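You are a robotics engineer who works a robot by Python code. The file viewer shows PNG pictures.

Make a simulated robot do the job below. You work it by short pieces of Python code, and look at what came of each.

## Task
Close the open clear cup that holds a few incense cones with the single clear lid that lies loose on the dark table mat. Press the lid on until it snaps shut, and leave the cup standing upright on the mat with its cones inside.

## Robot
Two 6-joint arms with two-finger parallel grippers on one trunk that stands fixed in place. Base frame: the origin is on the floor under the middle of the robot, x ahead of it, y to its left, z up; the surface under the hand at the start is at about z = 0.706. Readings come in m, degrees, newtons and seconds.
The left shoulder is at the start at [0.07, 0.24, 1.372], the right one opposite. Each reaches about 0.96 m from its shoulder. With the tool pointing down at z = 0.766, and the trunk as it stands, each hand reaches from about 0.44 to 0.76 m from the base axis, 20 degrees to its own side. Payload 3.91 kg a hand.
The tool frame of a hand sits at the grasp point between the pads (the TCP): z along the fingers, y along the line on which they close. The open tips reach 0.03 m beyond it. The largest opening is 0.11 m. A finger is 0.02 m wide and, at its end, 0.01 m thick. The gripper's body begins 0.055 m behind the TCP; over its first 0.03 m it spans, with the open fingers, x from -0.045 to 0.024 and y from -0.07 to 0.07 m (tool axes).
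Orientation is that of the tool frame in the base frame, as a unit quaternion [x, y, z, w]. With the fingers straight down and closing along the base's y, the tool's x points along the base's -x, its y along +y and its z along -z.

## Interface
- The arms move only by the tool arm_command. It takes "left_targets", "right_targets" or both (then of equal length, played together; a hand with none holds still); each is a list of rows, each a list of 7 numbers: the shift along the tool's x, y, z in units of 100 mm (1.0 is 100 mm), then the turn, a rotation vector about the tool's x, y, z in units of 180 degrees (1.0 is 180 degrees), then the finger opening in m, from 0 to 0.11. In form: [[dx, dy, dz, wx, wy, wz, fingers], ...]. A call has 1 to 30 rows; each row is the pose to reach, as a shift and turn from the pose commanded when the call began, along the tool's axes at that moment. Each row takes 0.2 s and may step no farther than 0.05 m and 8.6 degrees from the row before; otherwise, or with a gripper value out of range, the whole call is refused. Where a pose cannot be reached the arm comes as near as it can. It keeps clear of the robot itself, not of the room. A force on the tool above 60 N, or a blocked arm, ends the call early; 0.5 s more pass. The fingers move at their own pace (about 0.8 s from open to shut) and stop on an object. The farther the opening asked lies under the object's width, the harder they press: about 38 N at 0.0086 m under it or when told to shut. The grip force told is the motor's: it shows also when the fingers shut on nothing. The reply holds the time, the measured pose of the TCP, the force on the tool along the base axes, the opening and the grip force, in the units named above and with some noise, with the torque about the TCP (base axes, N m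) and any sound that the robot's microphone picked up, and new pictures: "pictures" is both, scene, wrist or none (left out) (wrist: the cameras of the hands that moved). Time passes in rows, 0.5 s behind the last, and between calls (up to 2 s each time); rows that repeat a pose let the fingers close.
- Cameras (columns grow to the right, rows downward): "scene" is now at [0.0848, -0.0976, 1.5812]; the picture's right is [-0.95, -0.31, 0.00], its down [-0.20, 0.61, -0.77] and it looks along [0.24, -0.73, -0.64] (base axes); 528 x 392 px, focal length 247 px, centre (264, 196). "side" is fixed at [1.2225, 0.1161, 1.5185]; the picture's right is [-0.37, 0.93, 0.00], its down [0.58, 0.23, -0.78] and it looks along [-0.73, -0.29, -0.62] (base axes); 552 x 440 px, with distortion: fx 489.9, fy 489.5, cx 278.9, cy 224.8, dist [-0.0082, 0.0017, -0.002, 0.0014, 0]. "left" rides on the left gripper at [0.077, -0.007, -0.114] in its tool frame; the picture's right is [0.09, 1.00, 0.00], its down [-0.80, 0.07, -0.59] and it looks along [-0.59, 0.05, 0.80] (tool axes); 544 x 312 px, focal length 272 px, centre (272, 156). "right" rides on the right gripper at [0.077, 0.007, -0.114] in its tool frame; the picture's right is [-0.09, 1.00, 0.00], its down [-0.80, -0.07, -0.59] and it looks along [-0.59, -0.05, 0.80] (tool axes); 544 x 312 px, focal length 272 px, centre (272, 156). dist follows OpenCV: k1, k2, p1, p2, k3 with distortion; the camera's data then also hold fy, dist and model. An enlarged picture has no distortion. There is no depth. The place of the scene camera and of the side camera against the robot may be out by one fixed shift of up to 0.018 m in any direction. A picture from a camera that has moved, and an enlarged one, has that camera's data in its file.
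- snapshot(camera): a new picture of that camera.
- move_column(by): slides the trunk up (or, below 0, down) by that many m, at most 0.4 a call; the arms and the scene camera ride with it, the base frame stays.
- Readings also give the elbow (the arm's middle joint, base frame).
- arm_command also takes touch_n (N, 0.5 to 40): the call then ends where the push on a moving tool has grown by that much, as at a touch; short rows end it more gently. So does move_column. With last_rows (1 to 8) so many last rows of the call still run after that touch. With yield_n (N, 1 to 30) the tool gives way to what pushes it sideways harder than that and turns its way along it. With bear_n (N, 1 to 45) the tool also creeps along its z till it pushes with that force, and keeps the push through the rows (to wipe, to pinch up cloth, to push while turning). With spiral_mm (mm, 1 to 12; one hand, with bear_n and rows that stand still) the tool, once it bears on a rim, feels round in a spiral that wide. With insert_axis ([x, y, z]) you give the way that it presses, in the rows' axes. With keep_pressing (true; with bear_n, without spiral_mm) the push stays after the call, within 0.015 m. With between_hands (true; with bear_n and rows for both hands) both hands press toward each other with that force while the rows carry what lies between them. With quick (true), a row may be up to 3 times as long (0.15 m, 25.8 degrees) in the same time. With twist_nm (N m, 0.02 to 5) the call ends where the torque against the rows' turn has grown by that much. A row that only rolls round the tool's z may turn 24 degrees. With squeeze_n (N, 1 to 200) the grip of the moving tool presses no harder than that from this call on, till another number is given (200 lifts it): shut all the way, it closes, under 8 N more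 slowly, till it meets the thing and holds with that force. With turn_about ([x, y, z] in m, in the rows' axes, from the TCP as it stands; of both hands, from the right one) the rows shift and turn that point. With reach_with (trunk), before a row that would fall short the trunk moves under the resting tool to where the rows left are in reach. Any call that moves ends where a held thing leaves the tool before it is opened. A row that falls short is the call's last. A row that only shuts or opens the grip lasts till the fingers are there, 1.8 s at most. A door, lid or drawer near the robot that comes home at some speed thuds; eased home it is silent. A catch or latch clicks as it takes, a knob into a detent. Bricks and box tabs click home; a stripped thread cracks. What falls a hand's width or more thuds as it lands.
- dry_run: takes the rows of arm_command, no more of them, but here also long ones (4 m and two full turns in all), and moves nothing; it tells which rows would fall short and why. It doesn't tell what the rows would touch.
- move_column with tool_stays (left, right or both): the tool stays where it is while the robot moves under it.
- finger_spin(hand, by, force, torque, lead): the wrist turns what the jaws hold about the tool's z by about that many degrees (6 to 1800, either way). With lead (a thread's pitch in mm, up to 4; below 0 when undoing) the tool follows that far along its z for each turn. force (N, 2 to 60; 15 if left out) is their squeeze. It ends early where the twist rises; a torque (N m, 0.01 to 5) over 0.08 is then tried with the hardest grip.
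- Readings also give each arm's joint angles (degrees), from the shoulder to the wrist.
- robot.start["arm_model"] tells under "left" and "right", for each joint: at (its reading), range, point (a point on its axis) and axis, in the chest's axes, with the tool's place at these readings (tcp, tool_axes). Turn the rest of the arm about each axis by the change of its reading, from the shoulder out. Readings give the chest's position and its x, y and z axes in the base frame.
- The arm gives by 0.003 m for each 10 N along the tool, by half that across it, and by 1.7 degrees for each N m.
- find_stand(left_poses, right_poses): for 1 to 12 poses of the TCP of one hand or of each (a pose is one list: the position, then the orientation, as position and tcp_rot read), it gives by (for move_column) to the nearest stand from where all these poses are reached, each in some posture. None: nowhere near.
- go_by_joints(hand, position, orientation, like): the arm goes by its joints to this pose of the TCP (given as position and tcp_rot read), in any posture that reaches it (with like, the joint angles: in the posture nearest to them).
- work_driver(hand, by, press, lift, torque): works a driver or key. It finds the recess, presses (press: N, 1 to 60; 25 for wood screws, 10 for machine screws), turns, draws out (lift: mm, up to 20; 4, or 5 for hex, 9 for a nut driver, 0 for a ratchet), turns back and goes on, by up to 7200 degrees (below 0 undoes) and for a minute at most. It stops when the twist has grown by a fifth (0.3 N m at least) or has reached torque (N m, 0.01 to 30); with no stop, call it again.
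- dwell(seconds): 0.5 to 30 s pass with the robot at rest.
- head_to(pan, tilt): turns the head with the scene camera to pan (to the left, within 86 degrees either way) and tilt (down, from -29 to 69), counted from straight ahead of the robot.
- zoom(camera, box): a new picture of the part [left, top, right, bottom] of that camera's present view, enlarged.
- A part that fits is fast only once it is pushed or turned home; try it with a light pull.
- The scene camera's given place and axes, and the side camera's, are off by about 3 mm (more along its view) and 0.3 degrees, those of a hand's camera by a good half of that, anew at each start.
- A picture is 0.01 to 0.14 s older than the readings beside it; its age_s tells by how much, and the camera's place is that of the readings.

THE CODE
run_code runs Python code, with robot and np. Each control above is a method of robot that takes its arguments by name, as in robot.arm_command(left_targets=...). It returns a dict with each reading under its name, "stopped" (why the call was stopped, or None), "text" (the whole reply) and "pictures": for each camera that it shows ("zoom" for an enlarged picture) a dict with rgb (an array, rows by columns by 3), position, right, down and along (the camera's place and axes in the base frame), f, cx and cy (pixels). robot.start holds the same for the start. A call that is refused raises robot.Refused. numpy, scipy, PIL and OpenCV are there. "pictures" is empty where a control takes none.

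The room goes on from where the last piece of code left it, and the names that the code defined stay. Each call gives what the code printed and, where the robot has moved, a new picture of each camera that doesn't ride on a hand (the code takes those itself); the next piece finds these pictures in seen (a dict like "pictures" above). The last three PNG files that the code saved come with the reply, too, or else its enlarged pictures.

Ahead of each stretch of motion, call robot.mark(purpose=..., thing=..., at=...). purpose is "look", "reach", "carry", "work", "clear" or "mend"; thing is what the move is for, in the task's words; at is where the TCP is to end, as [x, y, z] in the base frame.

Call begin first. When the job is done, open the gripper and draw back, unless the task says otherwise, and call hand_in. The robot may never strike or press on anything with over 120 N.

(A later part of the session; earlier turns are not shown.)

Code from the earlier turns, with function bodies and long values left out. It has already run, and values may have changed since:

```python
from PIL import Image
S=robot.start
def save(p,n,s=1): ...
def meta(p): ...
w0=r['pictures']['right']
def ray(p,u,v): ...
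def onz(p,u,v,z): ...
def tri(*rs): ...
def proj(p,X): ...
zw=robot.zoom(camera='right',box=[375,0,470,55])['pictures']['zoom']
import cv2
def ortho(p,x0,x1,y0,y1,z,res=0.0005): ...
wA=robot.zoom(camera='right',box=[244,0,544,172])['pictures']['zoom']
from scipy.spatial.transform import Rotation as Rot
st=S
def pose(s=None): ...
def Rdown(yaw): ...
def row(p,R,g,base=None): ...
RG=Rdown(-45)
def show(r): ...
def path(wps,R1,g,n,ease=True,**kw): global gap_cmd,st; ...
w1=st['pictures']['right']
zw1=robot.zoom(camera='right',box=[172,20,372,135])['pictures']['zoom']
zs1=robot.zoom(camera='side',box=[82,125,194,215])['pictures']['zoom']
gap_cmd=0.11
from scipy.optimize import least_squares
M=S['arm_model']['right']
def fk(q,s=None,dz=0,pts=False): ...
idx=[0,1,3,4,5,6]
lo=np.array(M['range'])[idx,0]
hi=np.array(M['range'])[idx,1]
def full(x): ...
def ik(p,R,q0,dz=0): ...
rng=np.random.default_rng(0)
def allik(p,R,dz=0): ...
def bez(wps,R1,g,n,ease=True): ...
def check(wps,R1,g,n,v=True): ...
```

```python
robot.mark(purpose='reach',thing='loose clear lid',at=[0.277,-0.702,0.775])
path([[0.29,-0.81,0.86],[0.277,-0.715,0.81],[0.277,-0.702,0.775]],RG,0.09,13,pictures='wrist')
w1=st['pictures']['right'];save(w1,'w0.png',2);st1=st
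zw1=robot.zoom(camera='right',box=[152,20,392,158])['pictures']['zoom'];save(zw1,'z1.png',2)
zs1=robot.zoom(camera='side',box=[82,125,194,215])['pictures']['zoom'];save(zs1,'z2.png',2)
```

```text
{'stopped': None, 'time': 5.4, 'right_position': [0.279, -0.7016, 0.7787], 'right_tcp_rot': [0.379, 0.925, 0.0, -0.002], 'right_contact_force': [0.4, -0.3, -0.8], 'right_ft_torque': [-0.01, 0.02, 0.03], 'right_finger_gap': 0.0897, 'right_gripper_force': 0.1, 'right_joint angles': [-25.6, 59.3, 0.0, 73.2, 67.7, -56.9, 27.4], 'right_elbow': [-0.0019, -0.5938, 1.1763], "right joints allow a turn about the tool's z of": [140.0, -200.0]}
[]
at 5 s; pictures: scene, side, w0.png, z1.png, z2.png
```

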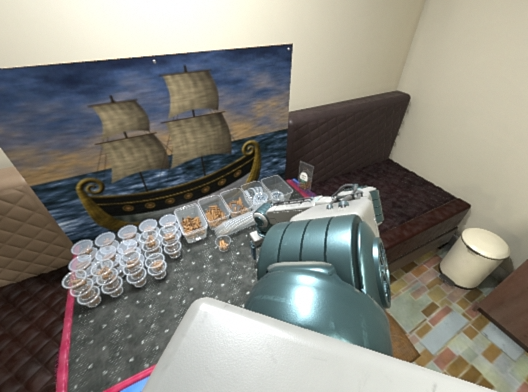

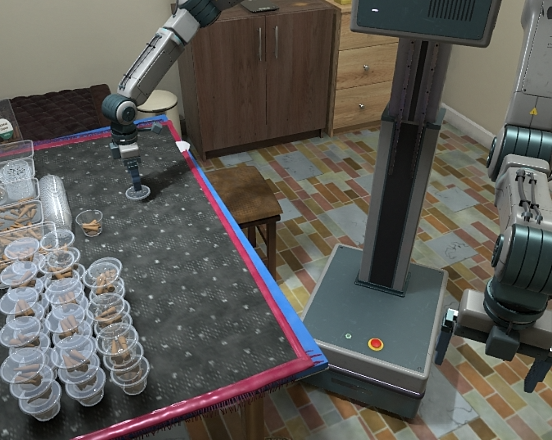

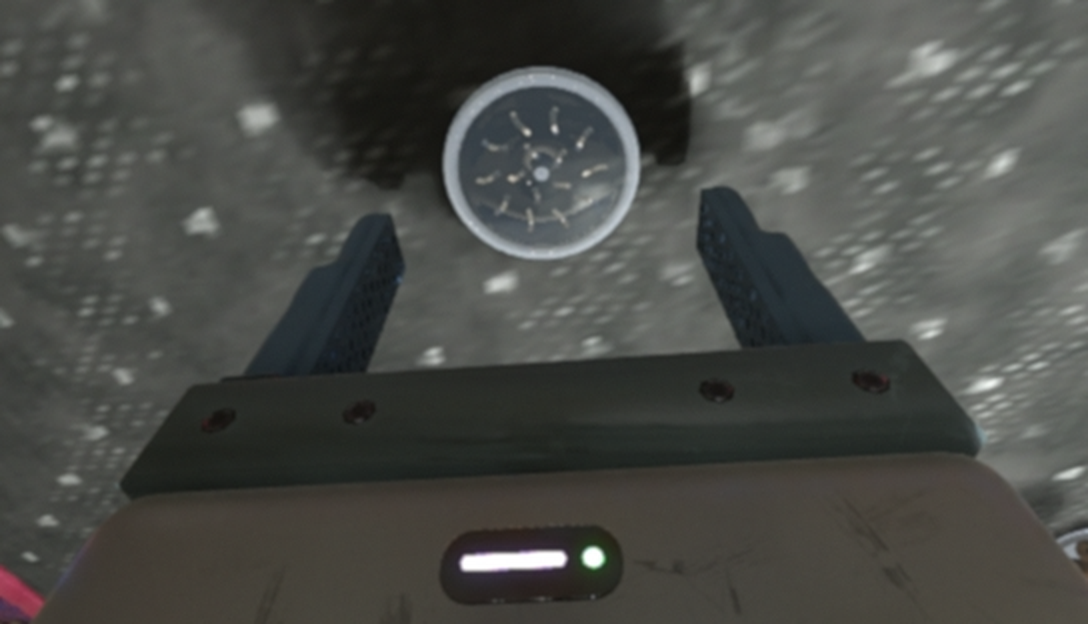

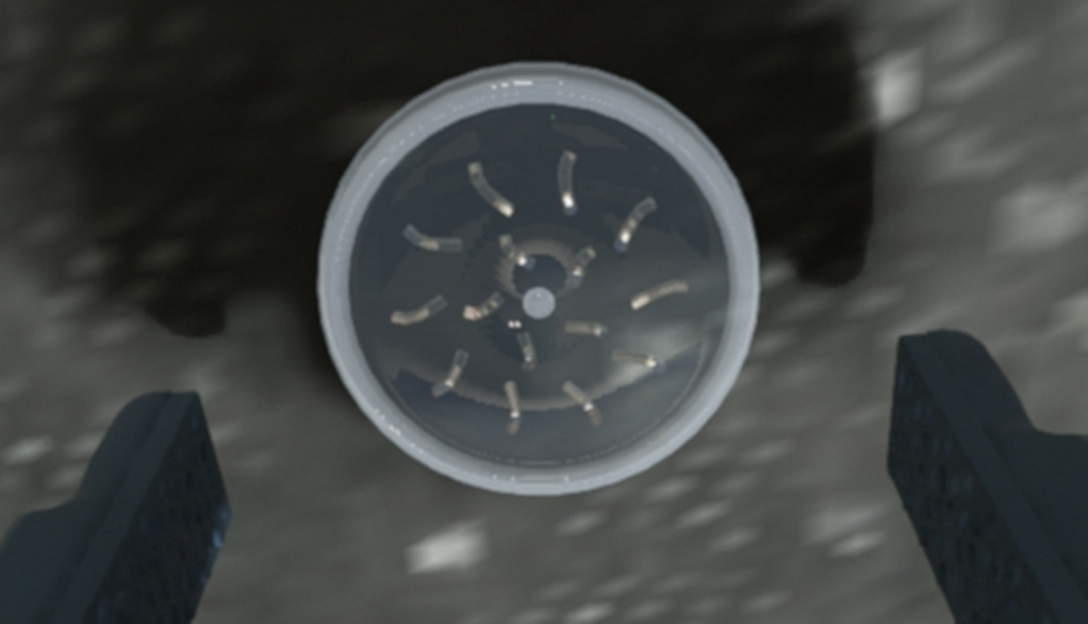

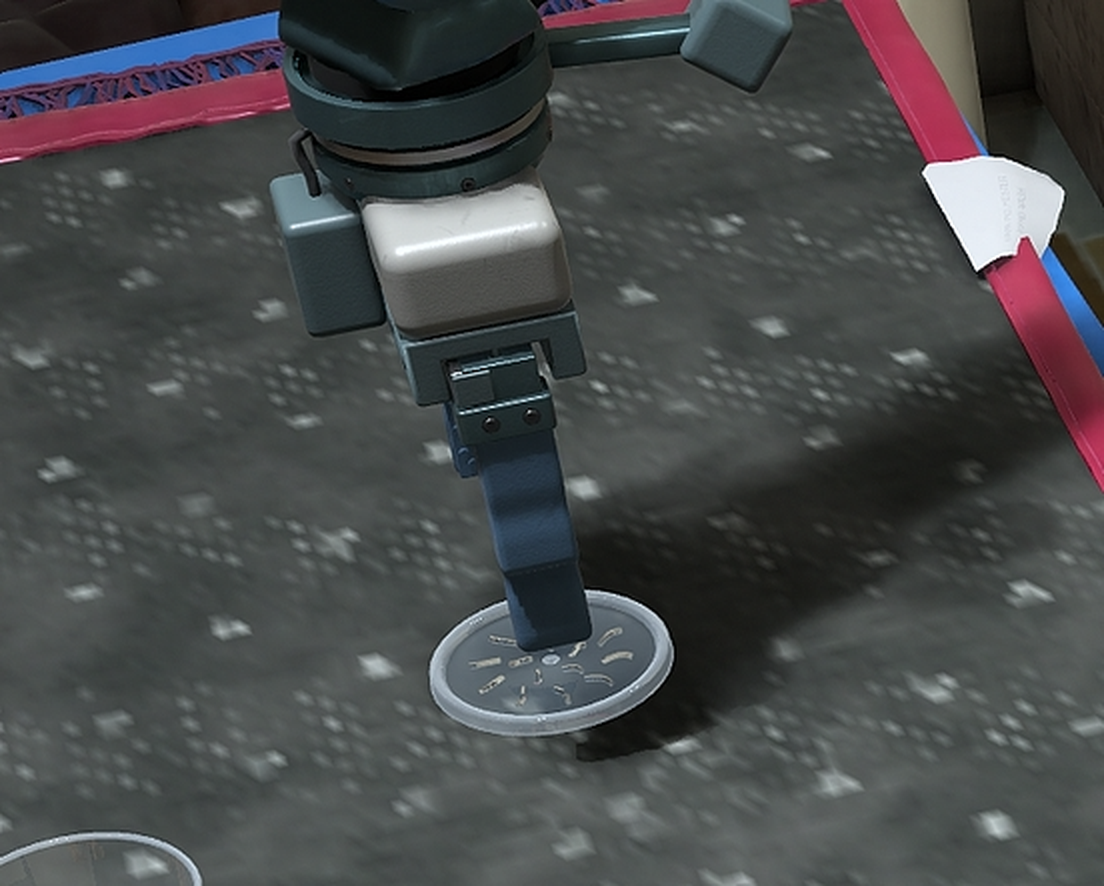

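```python
print(tri(ray(zw,269,62),ray(zw1,269.5,151)))
for z in (0.707,0.709,0.711):
    print(z,onz(zw1,269.5,151,z))
p,R=pose()
def totool(X,s=None):
    p,R=pose(s);return R.inv().apply(np.array(X)-p)
for uv in ((197,392),(231,517),(899,337),(888,466)):
    print(uv,totool(onz(zw1,uv[0]/2,uv[1]/2,p[2]-0.03)))
for uv in ((318,285),(760,280),(540,61),(540,495)):
    print(uv,totool(onz(zw1,uv[0]/2,uv[1]/2,0.706)),totool(onz(zw1,uv[0]/2,uv[1]/2,0.711)))
print(totool(zw1['position']),R.apply([0,0,1]))
wB=robot.zoom(camera='right',box=[0,0,544,312])['pictures']['zoom']
ims=[ortho(p,0.22,0.42,-0.85,-0.55,0.706) for p in (wA,wB)]
Image.fromarray(np.hstack(ims)).save('o.png')
```

```text
(array([ 0.2767, -0.6997,  0.7048]), [np.float64(0.0004727800434894103), np.float64(0.00047278004348939883)])
0.707 [ 0.2756 -0.699   0.707 ]
0.709 [ 0.2751 -0.6984  0.709 ]
0.711 [ 0.2746 -0.6978  0.711 ]
(197, 392) [ 0.0127 -0.044   0.0301]
(231, 517) [-0.0064 -0.0442  0.03  ]
(899, 337) [0.0123 0.0461 0.03  ]
(888, 466) [-0.0063  0.0461  0.0299]
(318, 285) [ 0.0094 -0.0352  0.0728] [ 0.0113 -0.0341  0.0678]
(760, 280) [0.004  0.0347 0.0727] [0.0061 0.034  0.0677]
(540, 61) [0.0394 0.003  0.0728] [0.0405 0.0031 0.0678]
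(540, 495) [-0.0322 -0.0036  0.0726] [-0.0292 -0.0033  0.0676]
[ 0.0806  0.0075 -0.1156] [-0.0037  0.0015 -1.    ]
at 5 s; pictures: o.png
```

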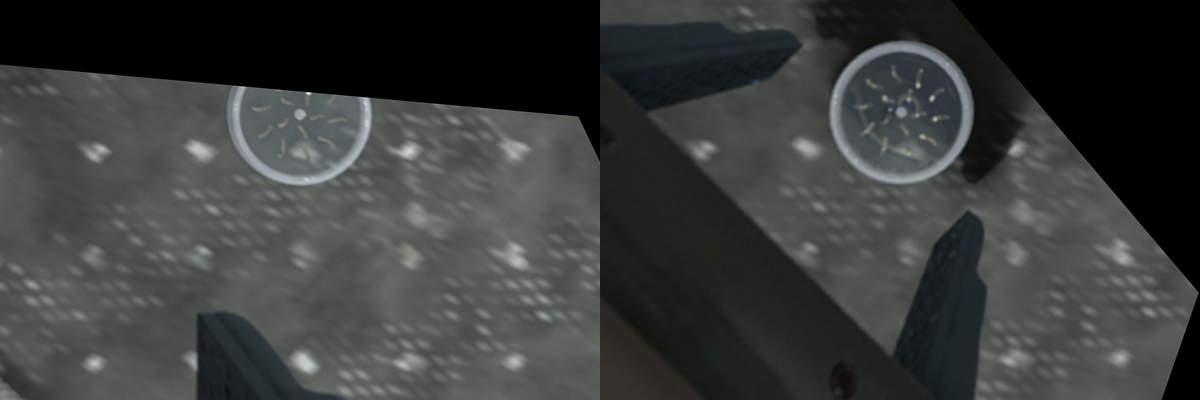

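```python
for i in range(3):
    r=robot.snapshot(camera='right');print(r['text'], meta(r['pictures']['right']))
print(meta(w1),totool(w1['position']));print(meta(zw1));print(totool(w0['position'],S))
```

```text
taken {'position': array([ 0.2273, -0.6399,  0.8946]), 'right': array([ 0.7628,  0.6466, -0.0031]), 'down': array([ 0.5218, -0.6128,  0.5934]), 'along': array([ 0.3818, -0.4543, -0.8049]), 'f': 272.5, 'cx': 272.0, 'cy': 156.0, 'age_s': 0.038}
taken {'position': array([ 0.2273, -0.6399,  0.8946]), 'right': array([ 0.7628,  0.6466, -0.0031]), 'down': array([ 0.5218, -0.6128,  0.5934]), 'along': array([ 0.3818, -0.4543, -0.8049]), 'f': 272.5, 'cx': 272.0, 'cy': 156.0, 'age_s': 0.038}
taken {'position': array([ 0.2273, -0.6399,  0.8946]), 'right': array([ 0.7628,  0.6466, -0.0031]), 'down': array([ 0.5218, -0.6128,  0.5934]), 'along': array([ 0.3818, -0.4543, -0.8049]), 'f': 272.5, 'cx': 272.0, 'cy': 156.0, 'age_s': 0.038}
{'position': array([ 0.2273, -0.6399,  0.8946]), 'right': array([ 0.7628,  0.6466, -0.0031]), 'down': array([ 0.5218, -0.6128,  0.5934]), 'along': array([ 0.3818, -0.4543, -0.8049]), 'f': 272.5, 'cx': 272.0, 'cy': 156.0, 'age_s': 0.038} [ 0.0806  0.0075 -0.1156]
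{'position': array([ 0.2273, -0.6399,  0.8946]), 'right': array([ 0.7628,  0.6466, -0.0031]), 'down': array([ 0.5218, -0.6128,  0.5934]), 'along': array([ 0.3818, -0.4543, -0.8049]), 'f': 616.2, 'cx': 272.0, 'cy': 307.5, 'age_s': 0.038}
[ 0.078   0.0066 -0.1148]
at 5 s; pictures: none, as the robot has not moved
```

```python
CAM=np.array([0.0772,0.0066,-0.114])
def cpose(pic=None,s=None):
    pic=pic or robot.snapshot(camera='right')['pictures']['right']
    R=Rot.from_quat((s or st)['right_tcp_rot'])
    return np.array(pic['position'])-R.apply(CAM),R
def rel(ds,g=None,R1=None,**kw):
    """ds: base-frame shifts from the commanded pose"""
    global st,gap_cmd
    R0=pose()[1];n=len(ds)
    gs=[gap_cmd]*n if g is None else (list(g) if hasattr(g,'__len__') else [g]*n)
    rv=np.zeros(3) if R1 is None else (R0.inv()*R1).as_rotvec()/np.pi
    rows=[list(R0.inv().apply(d)*10)+list(rv*min(1,(i+1)/min(n,3)))+[float(gs[i])] for i,d in enumerate(ds)]
    st=robot.arm_command(right_targets=rows,**kw);gap_cmd=gs[-1];show(st);return st
pc,_=cpose();print(pc)
dxy=np.array([0.2760,-0.6990])-pc[:2]
robot.mark(purpose='reach',thing='loose clear lid',at=[0.277,-0.701,0.736])
zs=[-0.012,-0.024,-0.034,-0.038,-0.040]+list(np.arange(-0.041,-0.0505,-0.001))
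rel([[*(dxy*min(1,(i+1)/3)),z] for i,z in enumerate(zs)],g=0.086,R1=Rdown(-44.6),touch_n=3,pictures='wrist')
print(cpose()[0])
zw2=robot.zoom(camera='right',box=[152,45,392,183])['pictures']['zoom'];save(zw2,'z1.png',2);st2=st
zs2=robot.zoom(camera='side',box=[92,145,184,219])['pictures']['zoom'];save(zs2,'z2.png',2)
```

```text
[ 0.2773 -0.6986  0.7803]
{'stopped': "stopped in row 9 (right hand): the force on the tool changed by as much as was asked; the commanded pose now lies on the row's line, as far along as the tool got", 'time': 8.5, 'right_position': [0.2777, -0.7006, 0.7371], 'right_tcp_rot': [0.384, 0.923, -0.001, 0.002], 'right_contact_force': [0.0, 0.2, 2.1], 'right_ft_torque': [-0.06, 0.04, 0.0], 'right_finger_gap': 0.0857, 'right_gripper_force': 0.1, 'right_joint angles': [-19.5, 52.7, 0.0, 65.6, 62.8, -56.9, 22.2], 'right_elbow': [0.0079, -0.569, 1.1286], "right joints allow a turn about the tool's z of": [150.0, -190.0]}
["stopped in row 9 (right hand): the force on the tool changed by as much as was asked; the commanded pose now lies on the row's line, as far along as the tool got"]
[ 0.2776 -0.6987  0.7361]
at 9 s; pictures: scene, side, z1.png, z2.png
```

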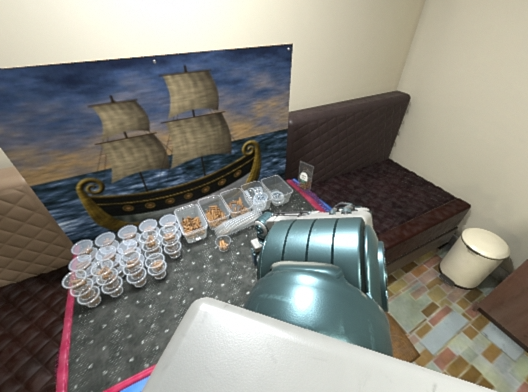

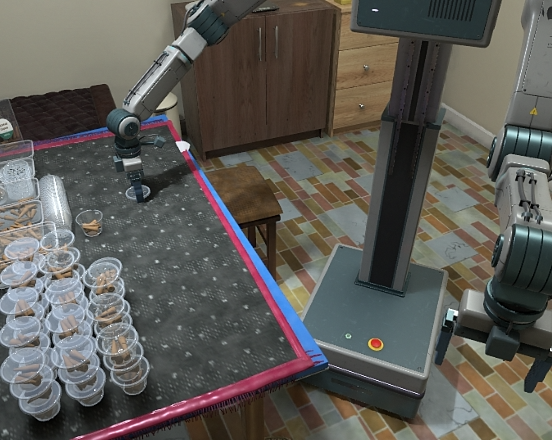

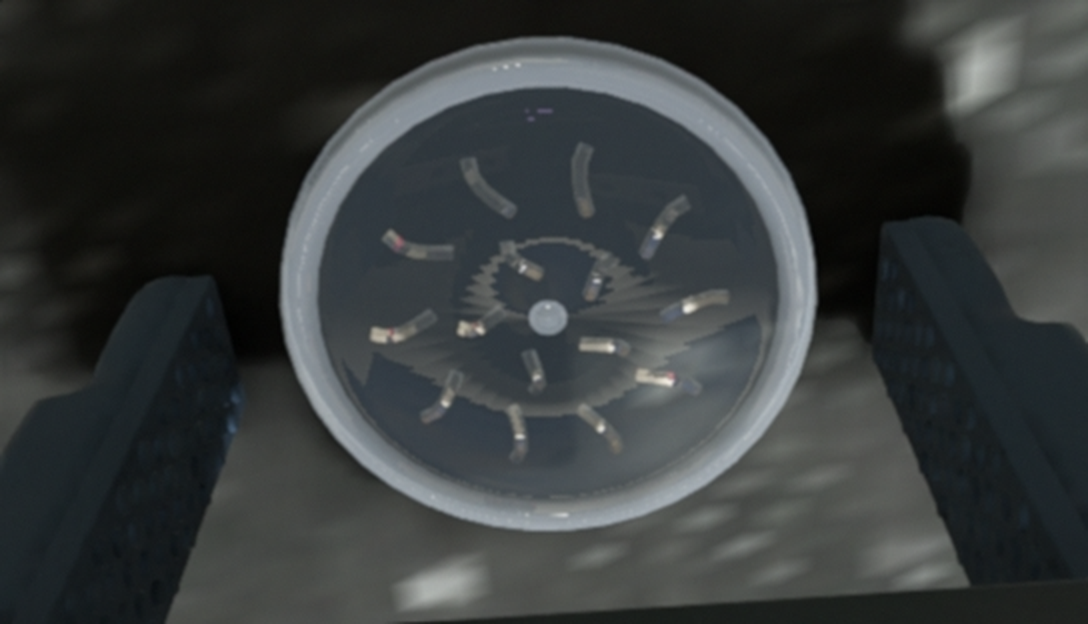

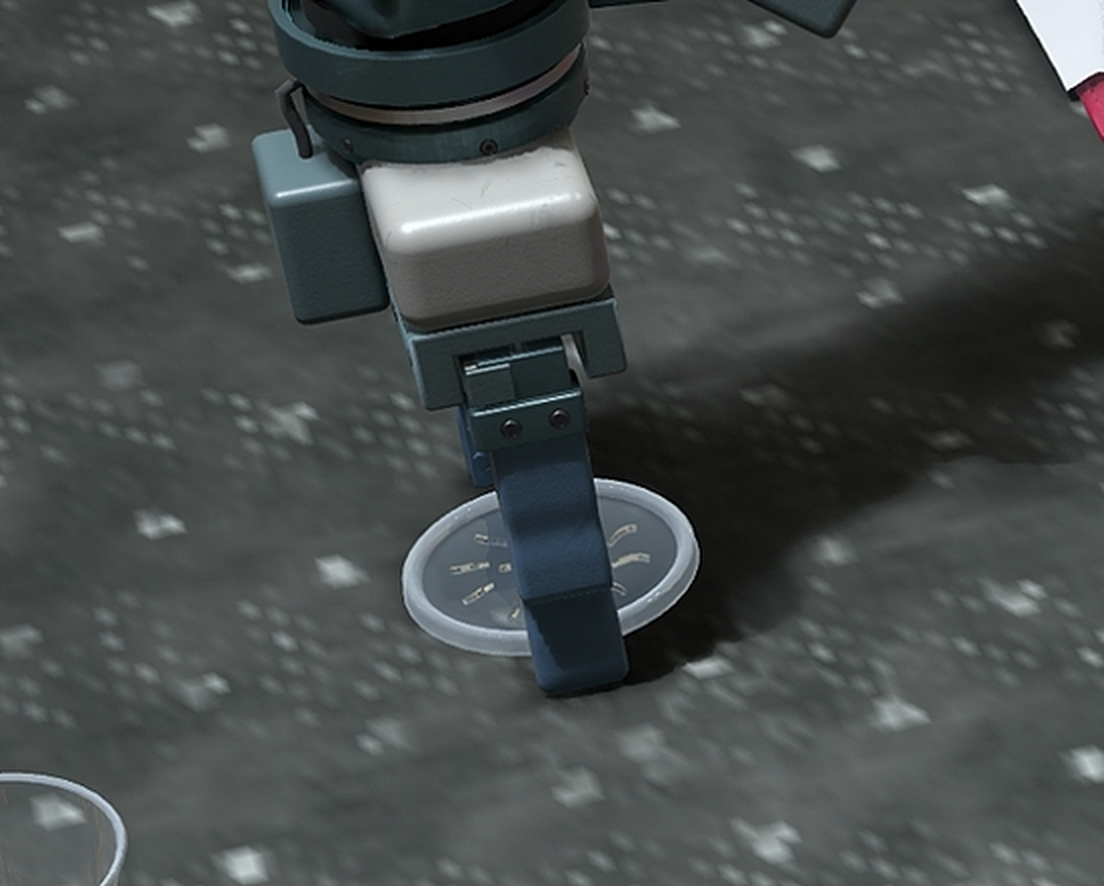

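```python
robot.mark(purpose='reach',thing='loose clear lid',at=[0.277,-0.700,0.738])
d=[-0.0005,0.0003,0.0011]
rel([d,d],g=[0.082,0.058],squeeze_n=15,pictures='wrist')
print(cpose()[0])
zw3=robot.zoom(camera='right',box=[152,45,392,183])['pictures']['zoom'];save(zw3,'z1.png',2);st3=st
zs3=robot.zoom(camera='side',box=[92,145,184,219])['pictures']['zoom'];save(zs3,'z2.png',2)
```

```text
{'stopped': None, 'time': 10.2, 'right_position': [0.2759, -0.6995, 0.7364], 'right_tcp_rot': [0.383, 0.924, 0.0, 0.0], 'right_contact_force': [0.2, -0.8, -0.4], 'right_ft_torque': [0.01, -0.01, 0.0], 'right_finger_gap': 0.0707, 'right_gripper_force': 13.9, 'right_joint angles': [-19.6, 52.8, 0.0, 66.0, 63.0, -57.2, 22.4], 'right_elbow': [0.0066, -0.5689, 1.1283], "right joints allow a turn about the tool's z of": [150.0, -190.0]}
[]
[ 0.2774 -0.6975  0.7386]
at 10 s; pictures: scene, side, z1.png, z2.png
```

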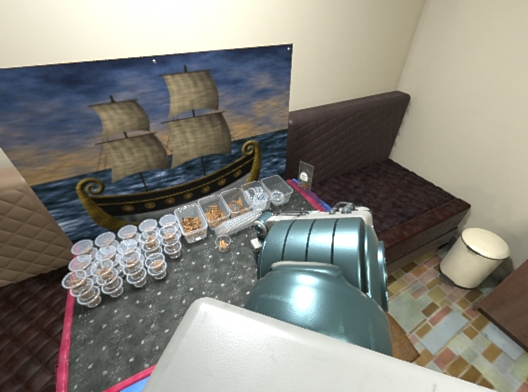

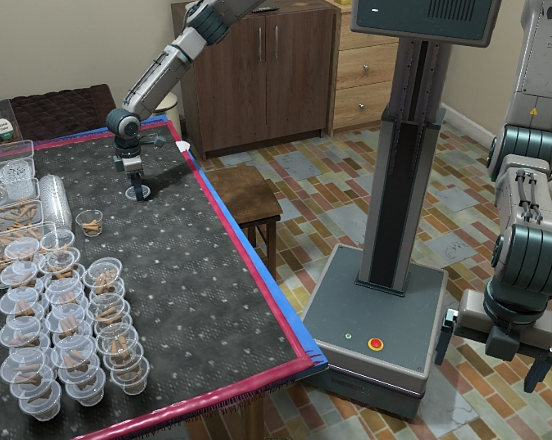

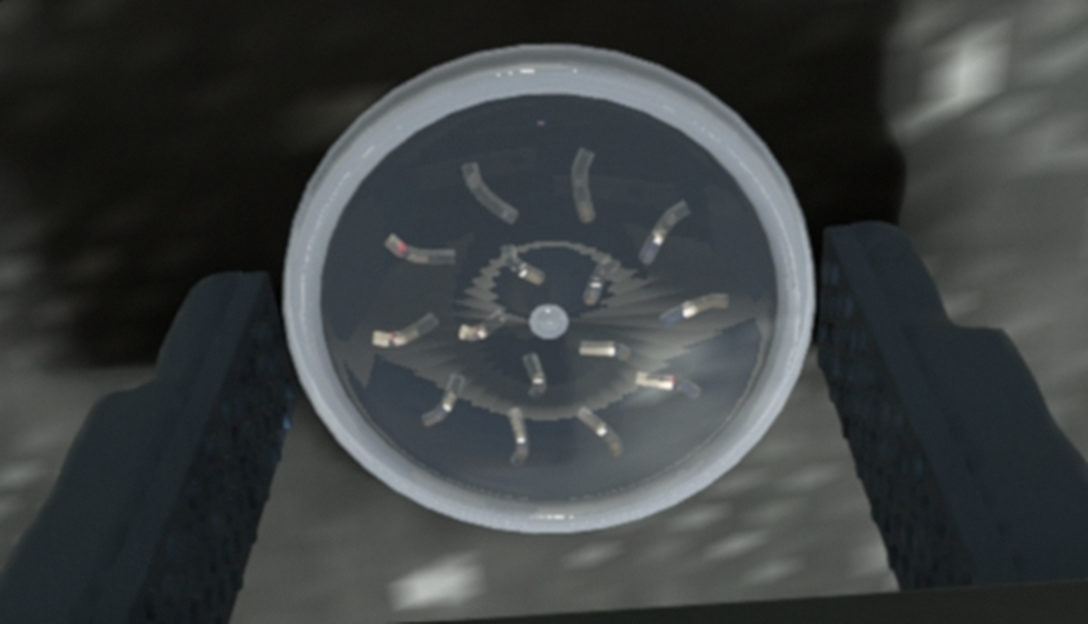

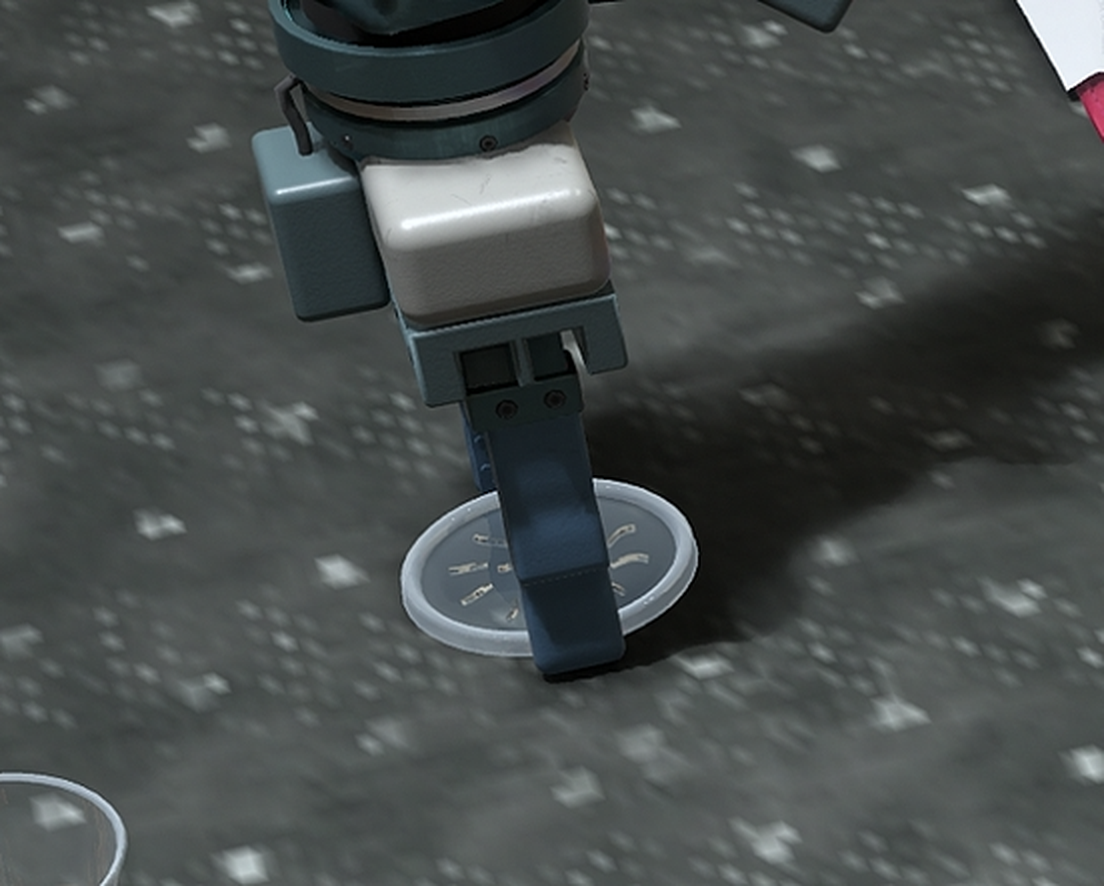

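```python
W=[[0.276,-0.70,0.83],[0.43,-0.706,0.835],[0.470,-0.706,0.801]]
t=check(W,RG,gap_cmd,13,v=False)
if 'every row' in t:
    robot.mark(purpose='carry',thing='loose clear lid',at=W[-1])
    path(W,RG,gap_cmd,13,pictures='wrist')
    w4=st['pictures']['right'];st4=st;print(cpose()[0])
    zw4=robot.zoom(camera='right',box=[152,35,392,173])['pictures']['zoom'];save(zw4,'z1.png',2)
    zs4=robot.zoom(camera='side',box=[44,175,136,249])['pictures']['zoom'];save(zs4,'z2.png',2)
    zc4=robot.zoom(camera='scene',box=[180,200,268,266])['pictures']['zoom'];save(zc4,'z3.png',2)
```

```text
every row is in reach
{'stopped': None, 'time': 13.1, 'right_position': [0.4704, -0.7071, 0.8045], 'right_tcp_rot': [0.383, 0.924, 0.0, 0.0], 'right_contact_force': [0.1, 0.7, 0.5], 'right_ft_torque': [0.01, 0.01, -0.01], 'right_finger_gap': 0.0707, 'right_gripper_force': 14.0, 'right_joint angles': [15.7, 44.8, 0.0, 49.2, 44.4, -75.9, 16.7], 'right_elbow': [0.169, -0.5299, 1.0975], "right joints allow a turn about the tool's z of": [150.0, -180.0]}
[]
[ 0.4699 -0.7053  0.8045]
at 13 s; pictures: scene, side, z1.png, z2.png, z3.png
```

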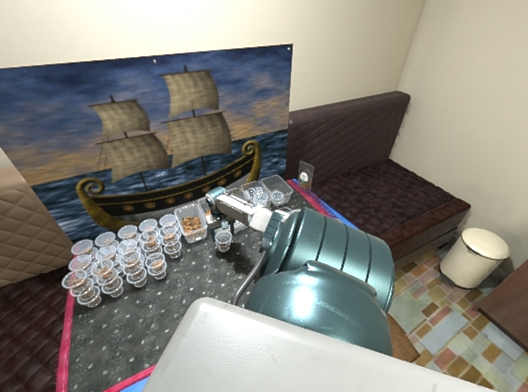

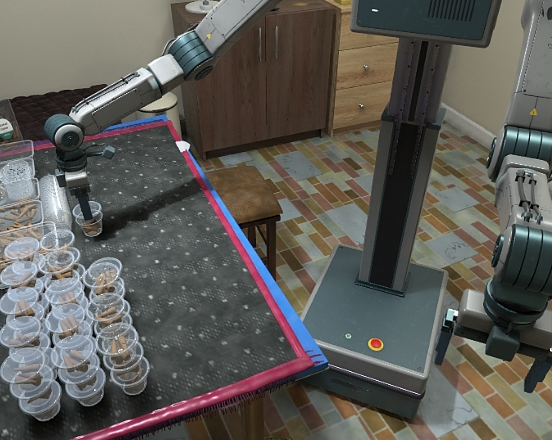

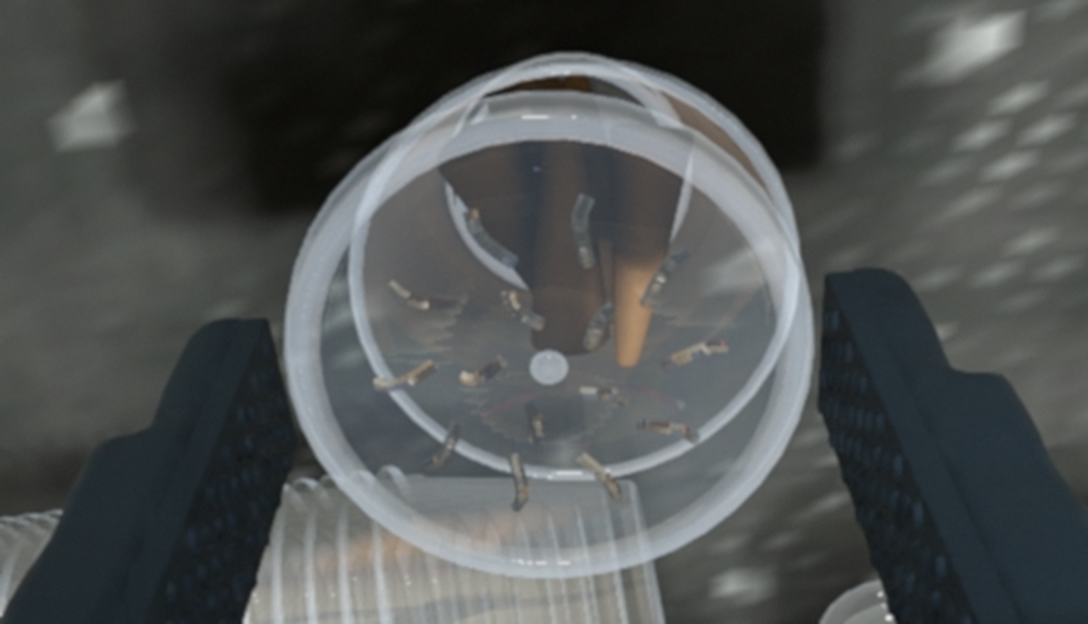

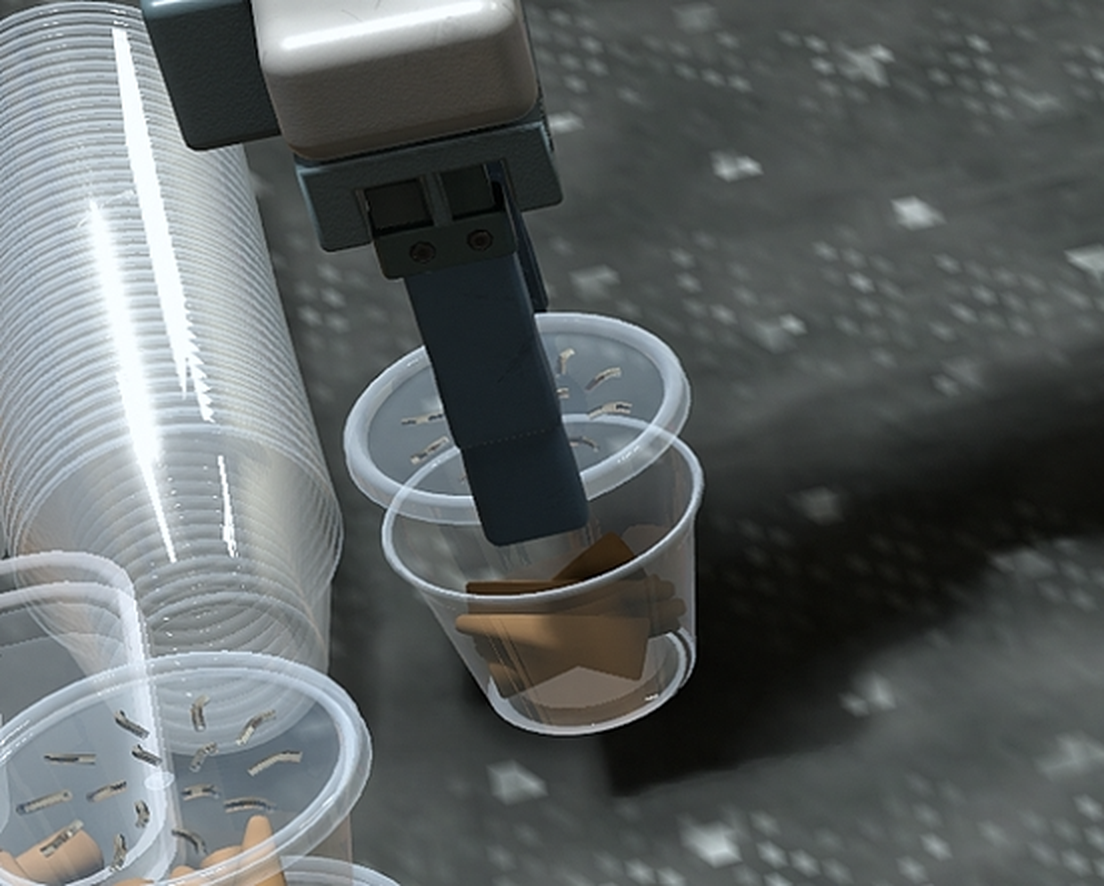

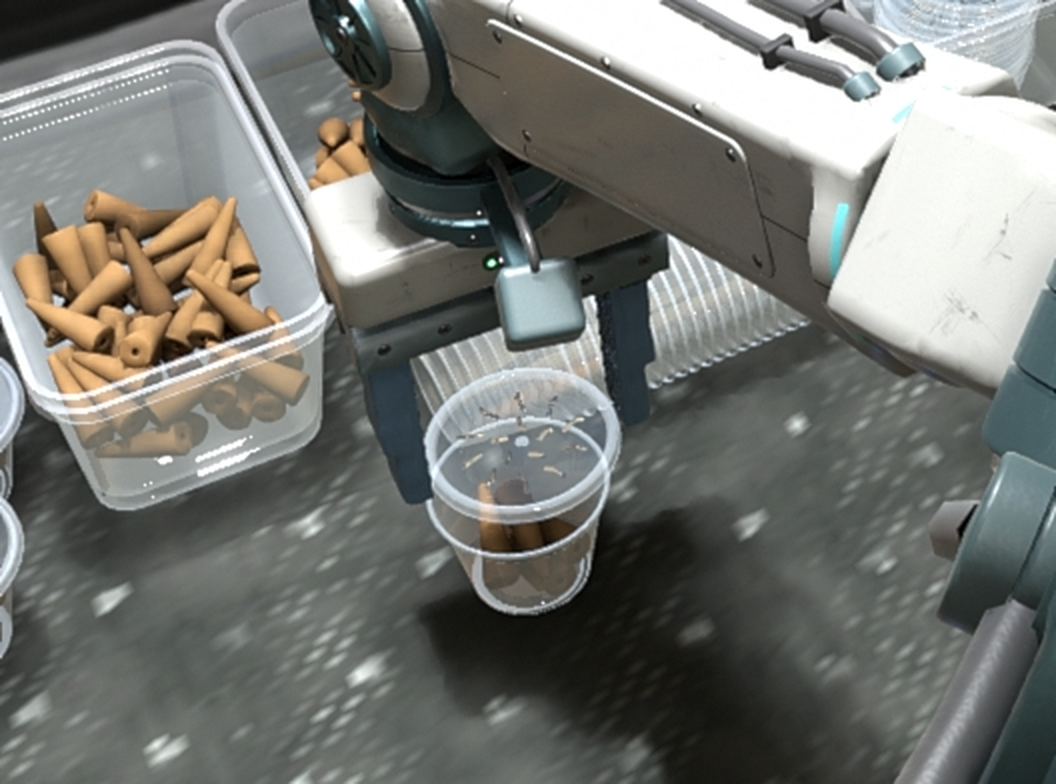

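```python
th=np.linspace(0,2*np.pi,361)
def circ(c,r): return np.c_[c[0]+r*np.cos(th),c[1]+r*np.sin(th),np.full(th.size,c[2])]
def bbox(p,X):
    uv=proj(p,X)*2;return np.r_[uv[:,0].min(),uv[:,0].max(),uv[:,1].min(),uv[:,1].max()]
def lidpts(c,R,h): return np.vstack([circ(c,R),circ(c+[0,0,h-0.001],R-0.0003),circ(c+[0,0,h],R-0.0012)])
def rimpts(c,R,r=0.0010): return np.vstack([circ(c+[0,0,r*np.sin(a)],R+r*np.cos(a)) for a in np.linspace(0,2*np.pi,12,endpoint=False)])
obs=[(zw4,[284,814,90,579],[349,801,59,482]),(zs4,[343,691,312,523],[382,704,415,604]),(zc4,[424,622,367,520],[426,612,417,556])]
def res(x):
    L=x[:3];C=x[3:6];out=[]
    for k,(p,lb,cb) in enumerate(obs):
        o=np.zeros(4) if k==0 else np.repeat(x[9+2*(k-1):11+2*(k-1)],2)*1000
        out+=list(bbox(p,lidpts(L,x[6],x[7]))+o-lb)+list(bbox(p,rimpts(C,x[8]))+o-cb)
    return out
f=least_squares(res,[0.47,-0.705,0.774,0.473,-0.703,0.753,0.0355,0.006,0.0328,0,0,0,0]);x=f.x
print(x,f.fun.round(1),'offset',x[3:6]-x[:3])
for k,(p,lb,cb) in enumerate(obs):
    o=np.zeros(2) if k==0 else x[9+2*(k-1):11+2*(k-1)]*1000
    im=cv2.resize(np.asarray(p['rgb']).astype('uint8'),None,fx=4,fy=4,interpolation=cv2.INTER_CUBIC)
    for X,col in ((circ(x[:3],x[6]),(255,0,0)),(circ(x[:3]+[0,0,x[7]-0.001],x[6]-.0003),(255,255,0)),(circ(x[3:6],x[8]),(0,255,0))):
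        for u,v in ((proj(p,X)*2+o)*2)[::5]: cv2.circle(im,(int(u),int(v)),2,col,-1)
    a=np.r_[lb,cb].reshape(2,4)*2
    Image.fromarray(im[max(0,a[:,2].min()-40):a[:,3].max()+40,a[:,0].min()-40:a[:,1].max()+40]).save(f'f{k}.png')
```

```text
[ 0.4707 -0.7057  0.7695  0.4736 -0.703   0.7493  0.0353  0.0045  0.0323 -0.0465  0.0026  0.0196 -0.0005] [-0.7  0.7  0.7 -0.3  0.2 -0.1  0.1 -0.6  1.4 -0.8  0.8 -0.3  0.4 -1.  -1.1  0.7 -0.2  0.4 -2.   1.9  0.5 -0.7 -2.4  2.5] offset [ 0.0028  0.0027 -0.0203]
at 13 s; pictures: f0.png, f1.png, f2.png
```

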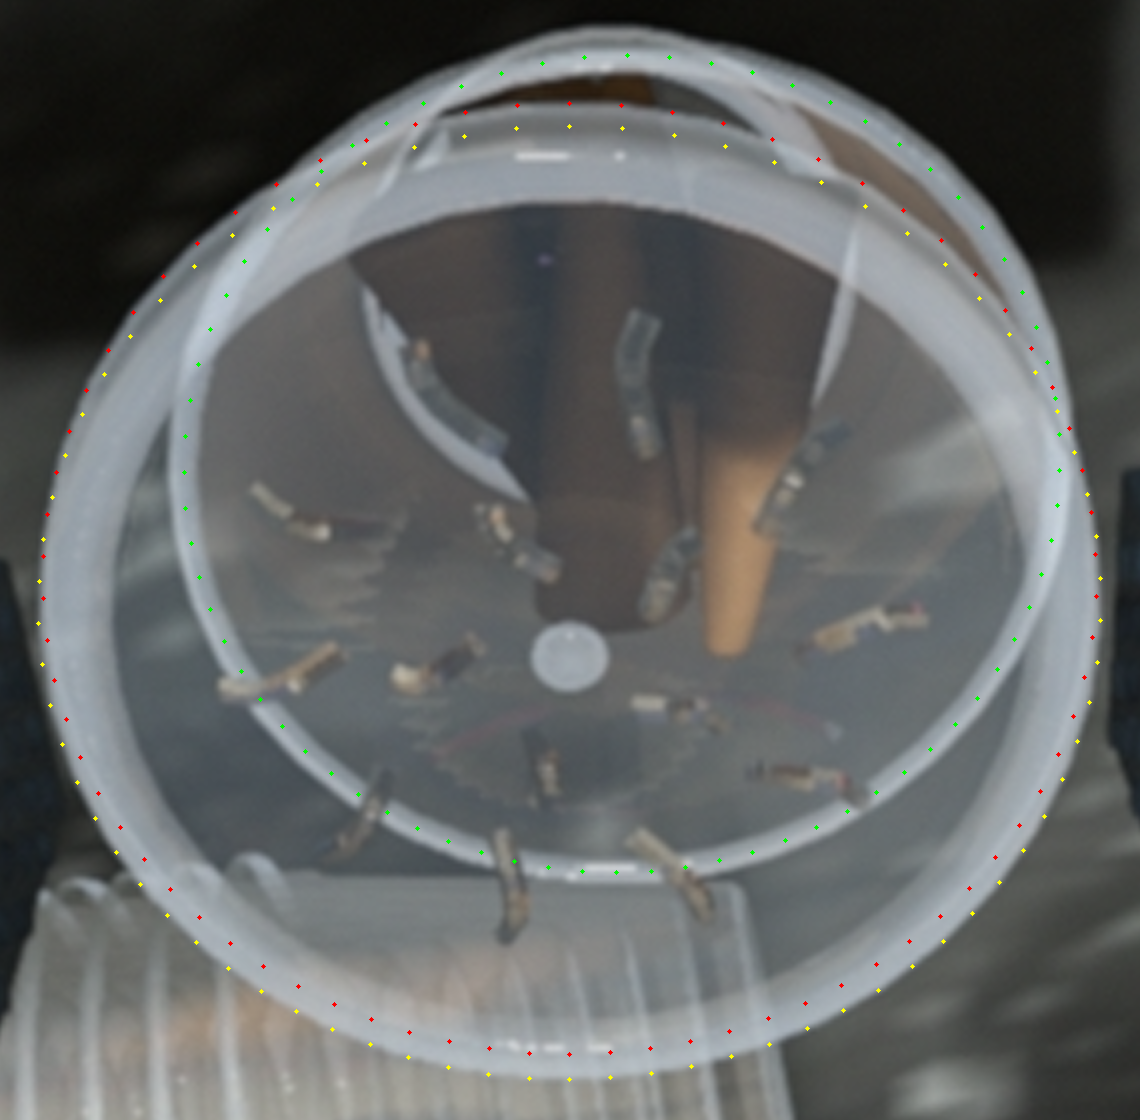

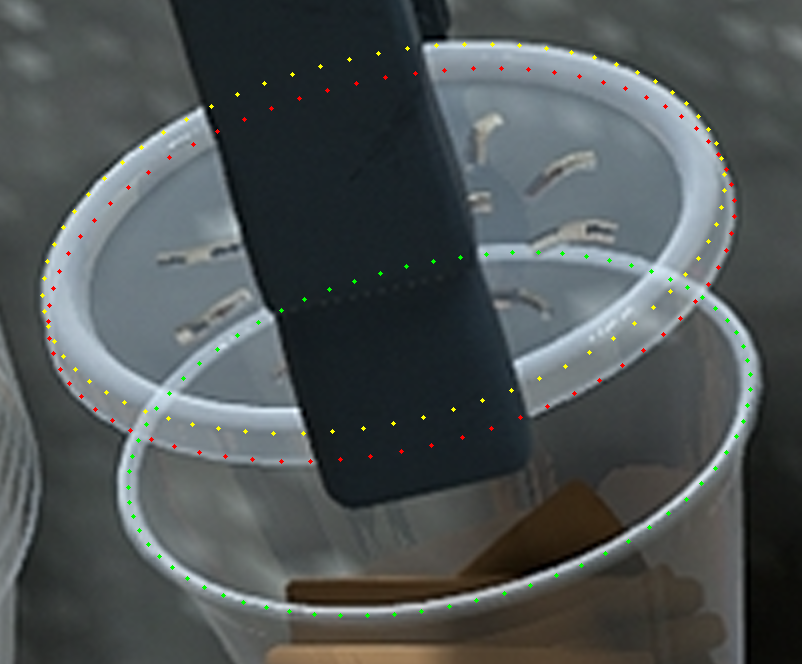

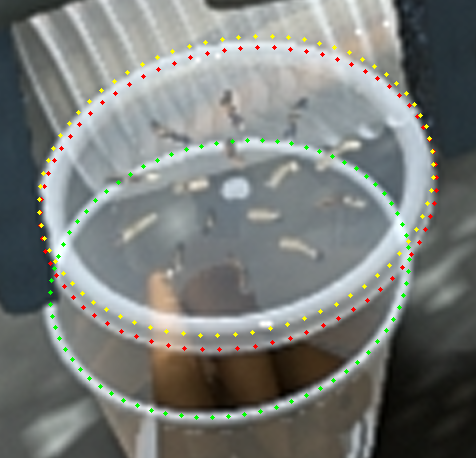

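```python
x4=x.copy()
robot.mark(purpose='carry',thing='loose clear lid',at=[0.473,-0.7035,0.788])
rel([[0.0012,0.0012,-0.004],[0.0025,0.0024,-0.011],[0.0028,0.0027,-0.016]],pictures='wrist')
def pics():
    a=robot.zoom(camera='right',box=[152,35,392,173])['pictures']['zoom'];save(a,'z1.png',2)
    b=robot.zoom(camera='side',box=[44,175,136,249])['pictures']['zoom'];save(b,'z2.png',2)
    c=robot.zoom(camera='scene',box=[180,200,268,266])['pictures']['zoom'];save(c,'z3.png',2)
    return a,b,c
P5=pics();st5=st;print(cpose()[0])
```

```text
{'stopped': None, 'time': 14.0, 'right_position': [0.4726, -0.7041, 0.7873], 'right_tcp_rot': [0.383, 0.924, 0.0, 0.0], 'right_contact_force': [0.0, 0.6, 0.2], 'right_ft_torque': [-0.01, -0.03, -0.02], 'right_finger_gap': 0.0707, 'right_gripper_force': 13.7, 'right_joint angles': [17.4, 43.3, 0.0, 45.9, 42.8, -74.2, 15.3], 'right_elbow': [0.1781, -0.5182, 1.0908], "right joints allow a turn about the tool's z of": [150.0, -180.0]}
[]
[ 0.4733 -0.7033  0.7901]
at 14 s; pictures: scene, side, z1.png, z2.png, z3.png
```

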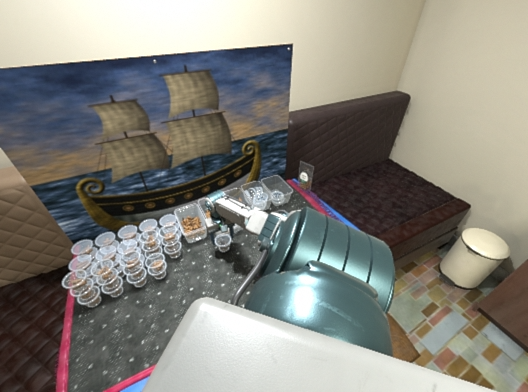

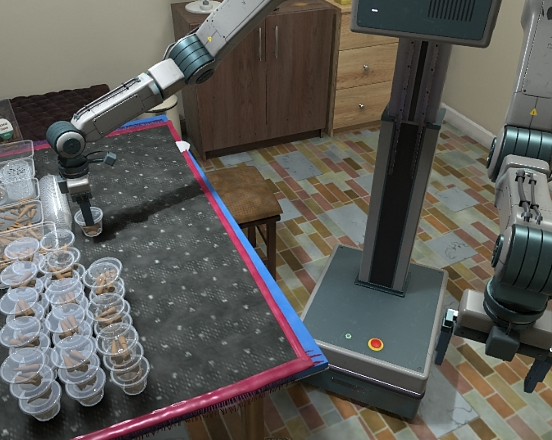

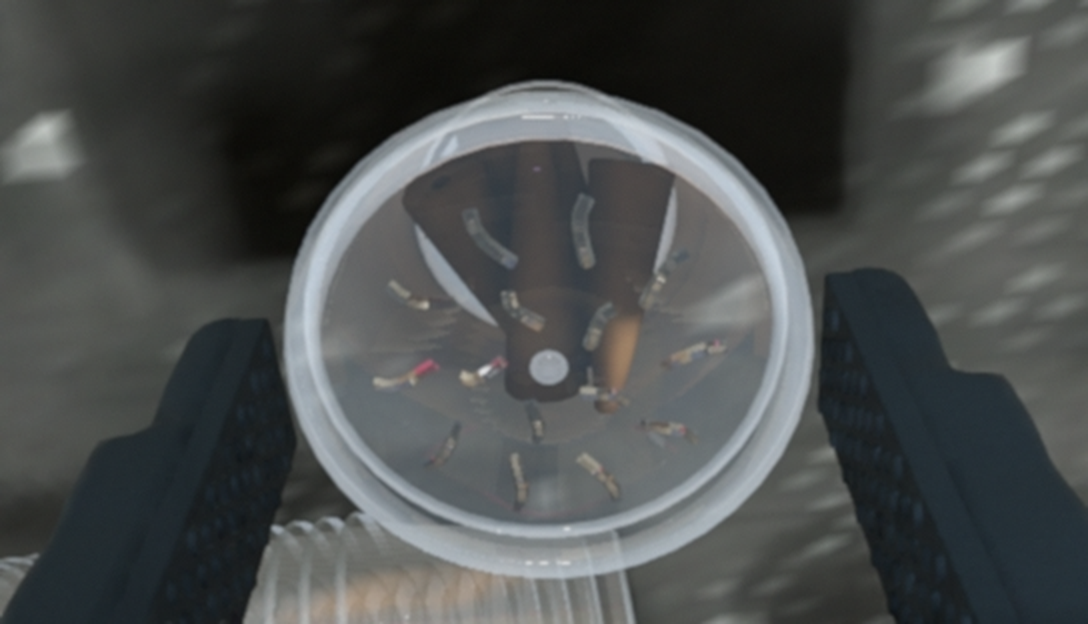

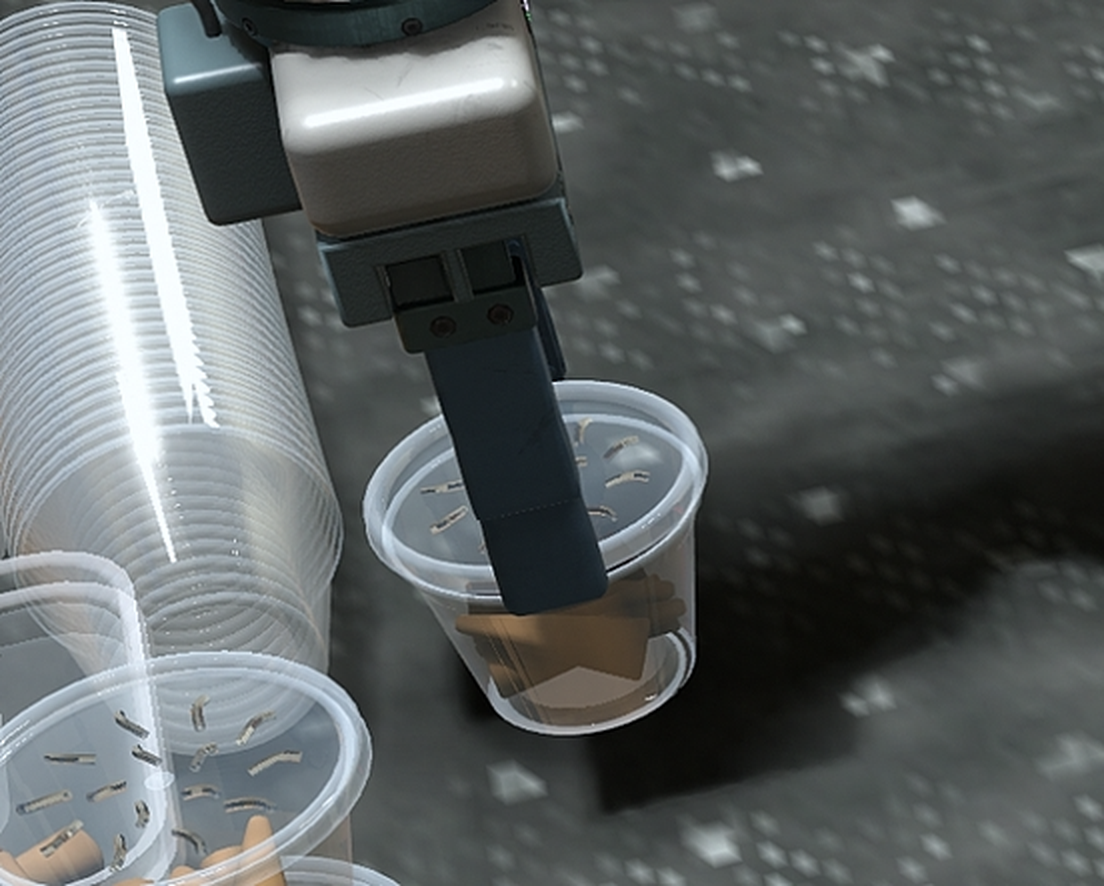

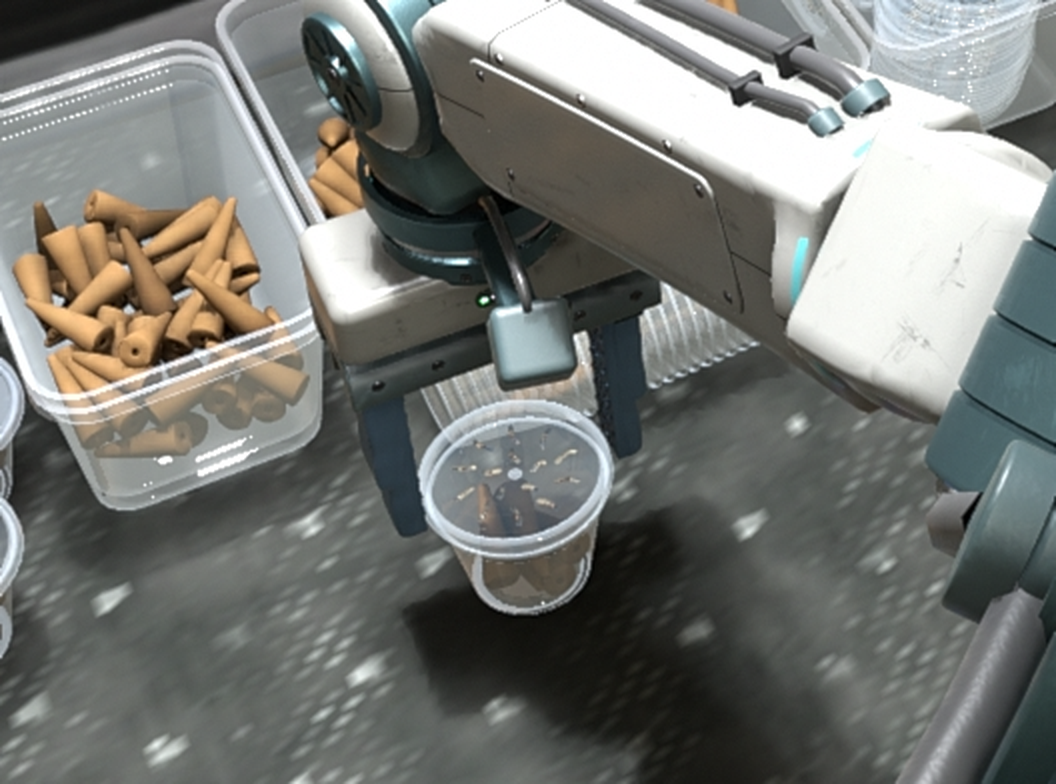

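```python
obs=[(P5[0],[284,814,90,579],[306,787,94,536]),(P5[1],[363,709,379,591],[382,704,415,604]),(P5[2],[417,615,400,553],[426,612,417,556])]
f=least_squares(res,x4);x=f.x
print(x,f.fun.round(1),'offset',x[3:6]-x[:3])
```

```text
[ 0.4744 -0.7037  0.755   0.4741 -0.7039  0.7498  0.0353  0.0043  0.0322 -0.0404  0.0039  0.0202  0.0035] [-0.6  0.8  0.3 -1.1 -0.8  0.6  1.1 -0.5  0.6 -0.9  0.4 -0.1  1.  -0.7 -0.9  0.6  0.4 -0.1 -2.8  1.1  0.6 -0.9 -1.4  3.1] offset [-0.0003 -0.0002 -0.0052]
at 14 s; pictures: none, as the robot has not moved
```

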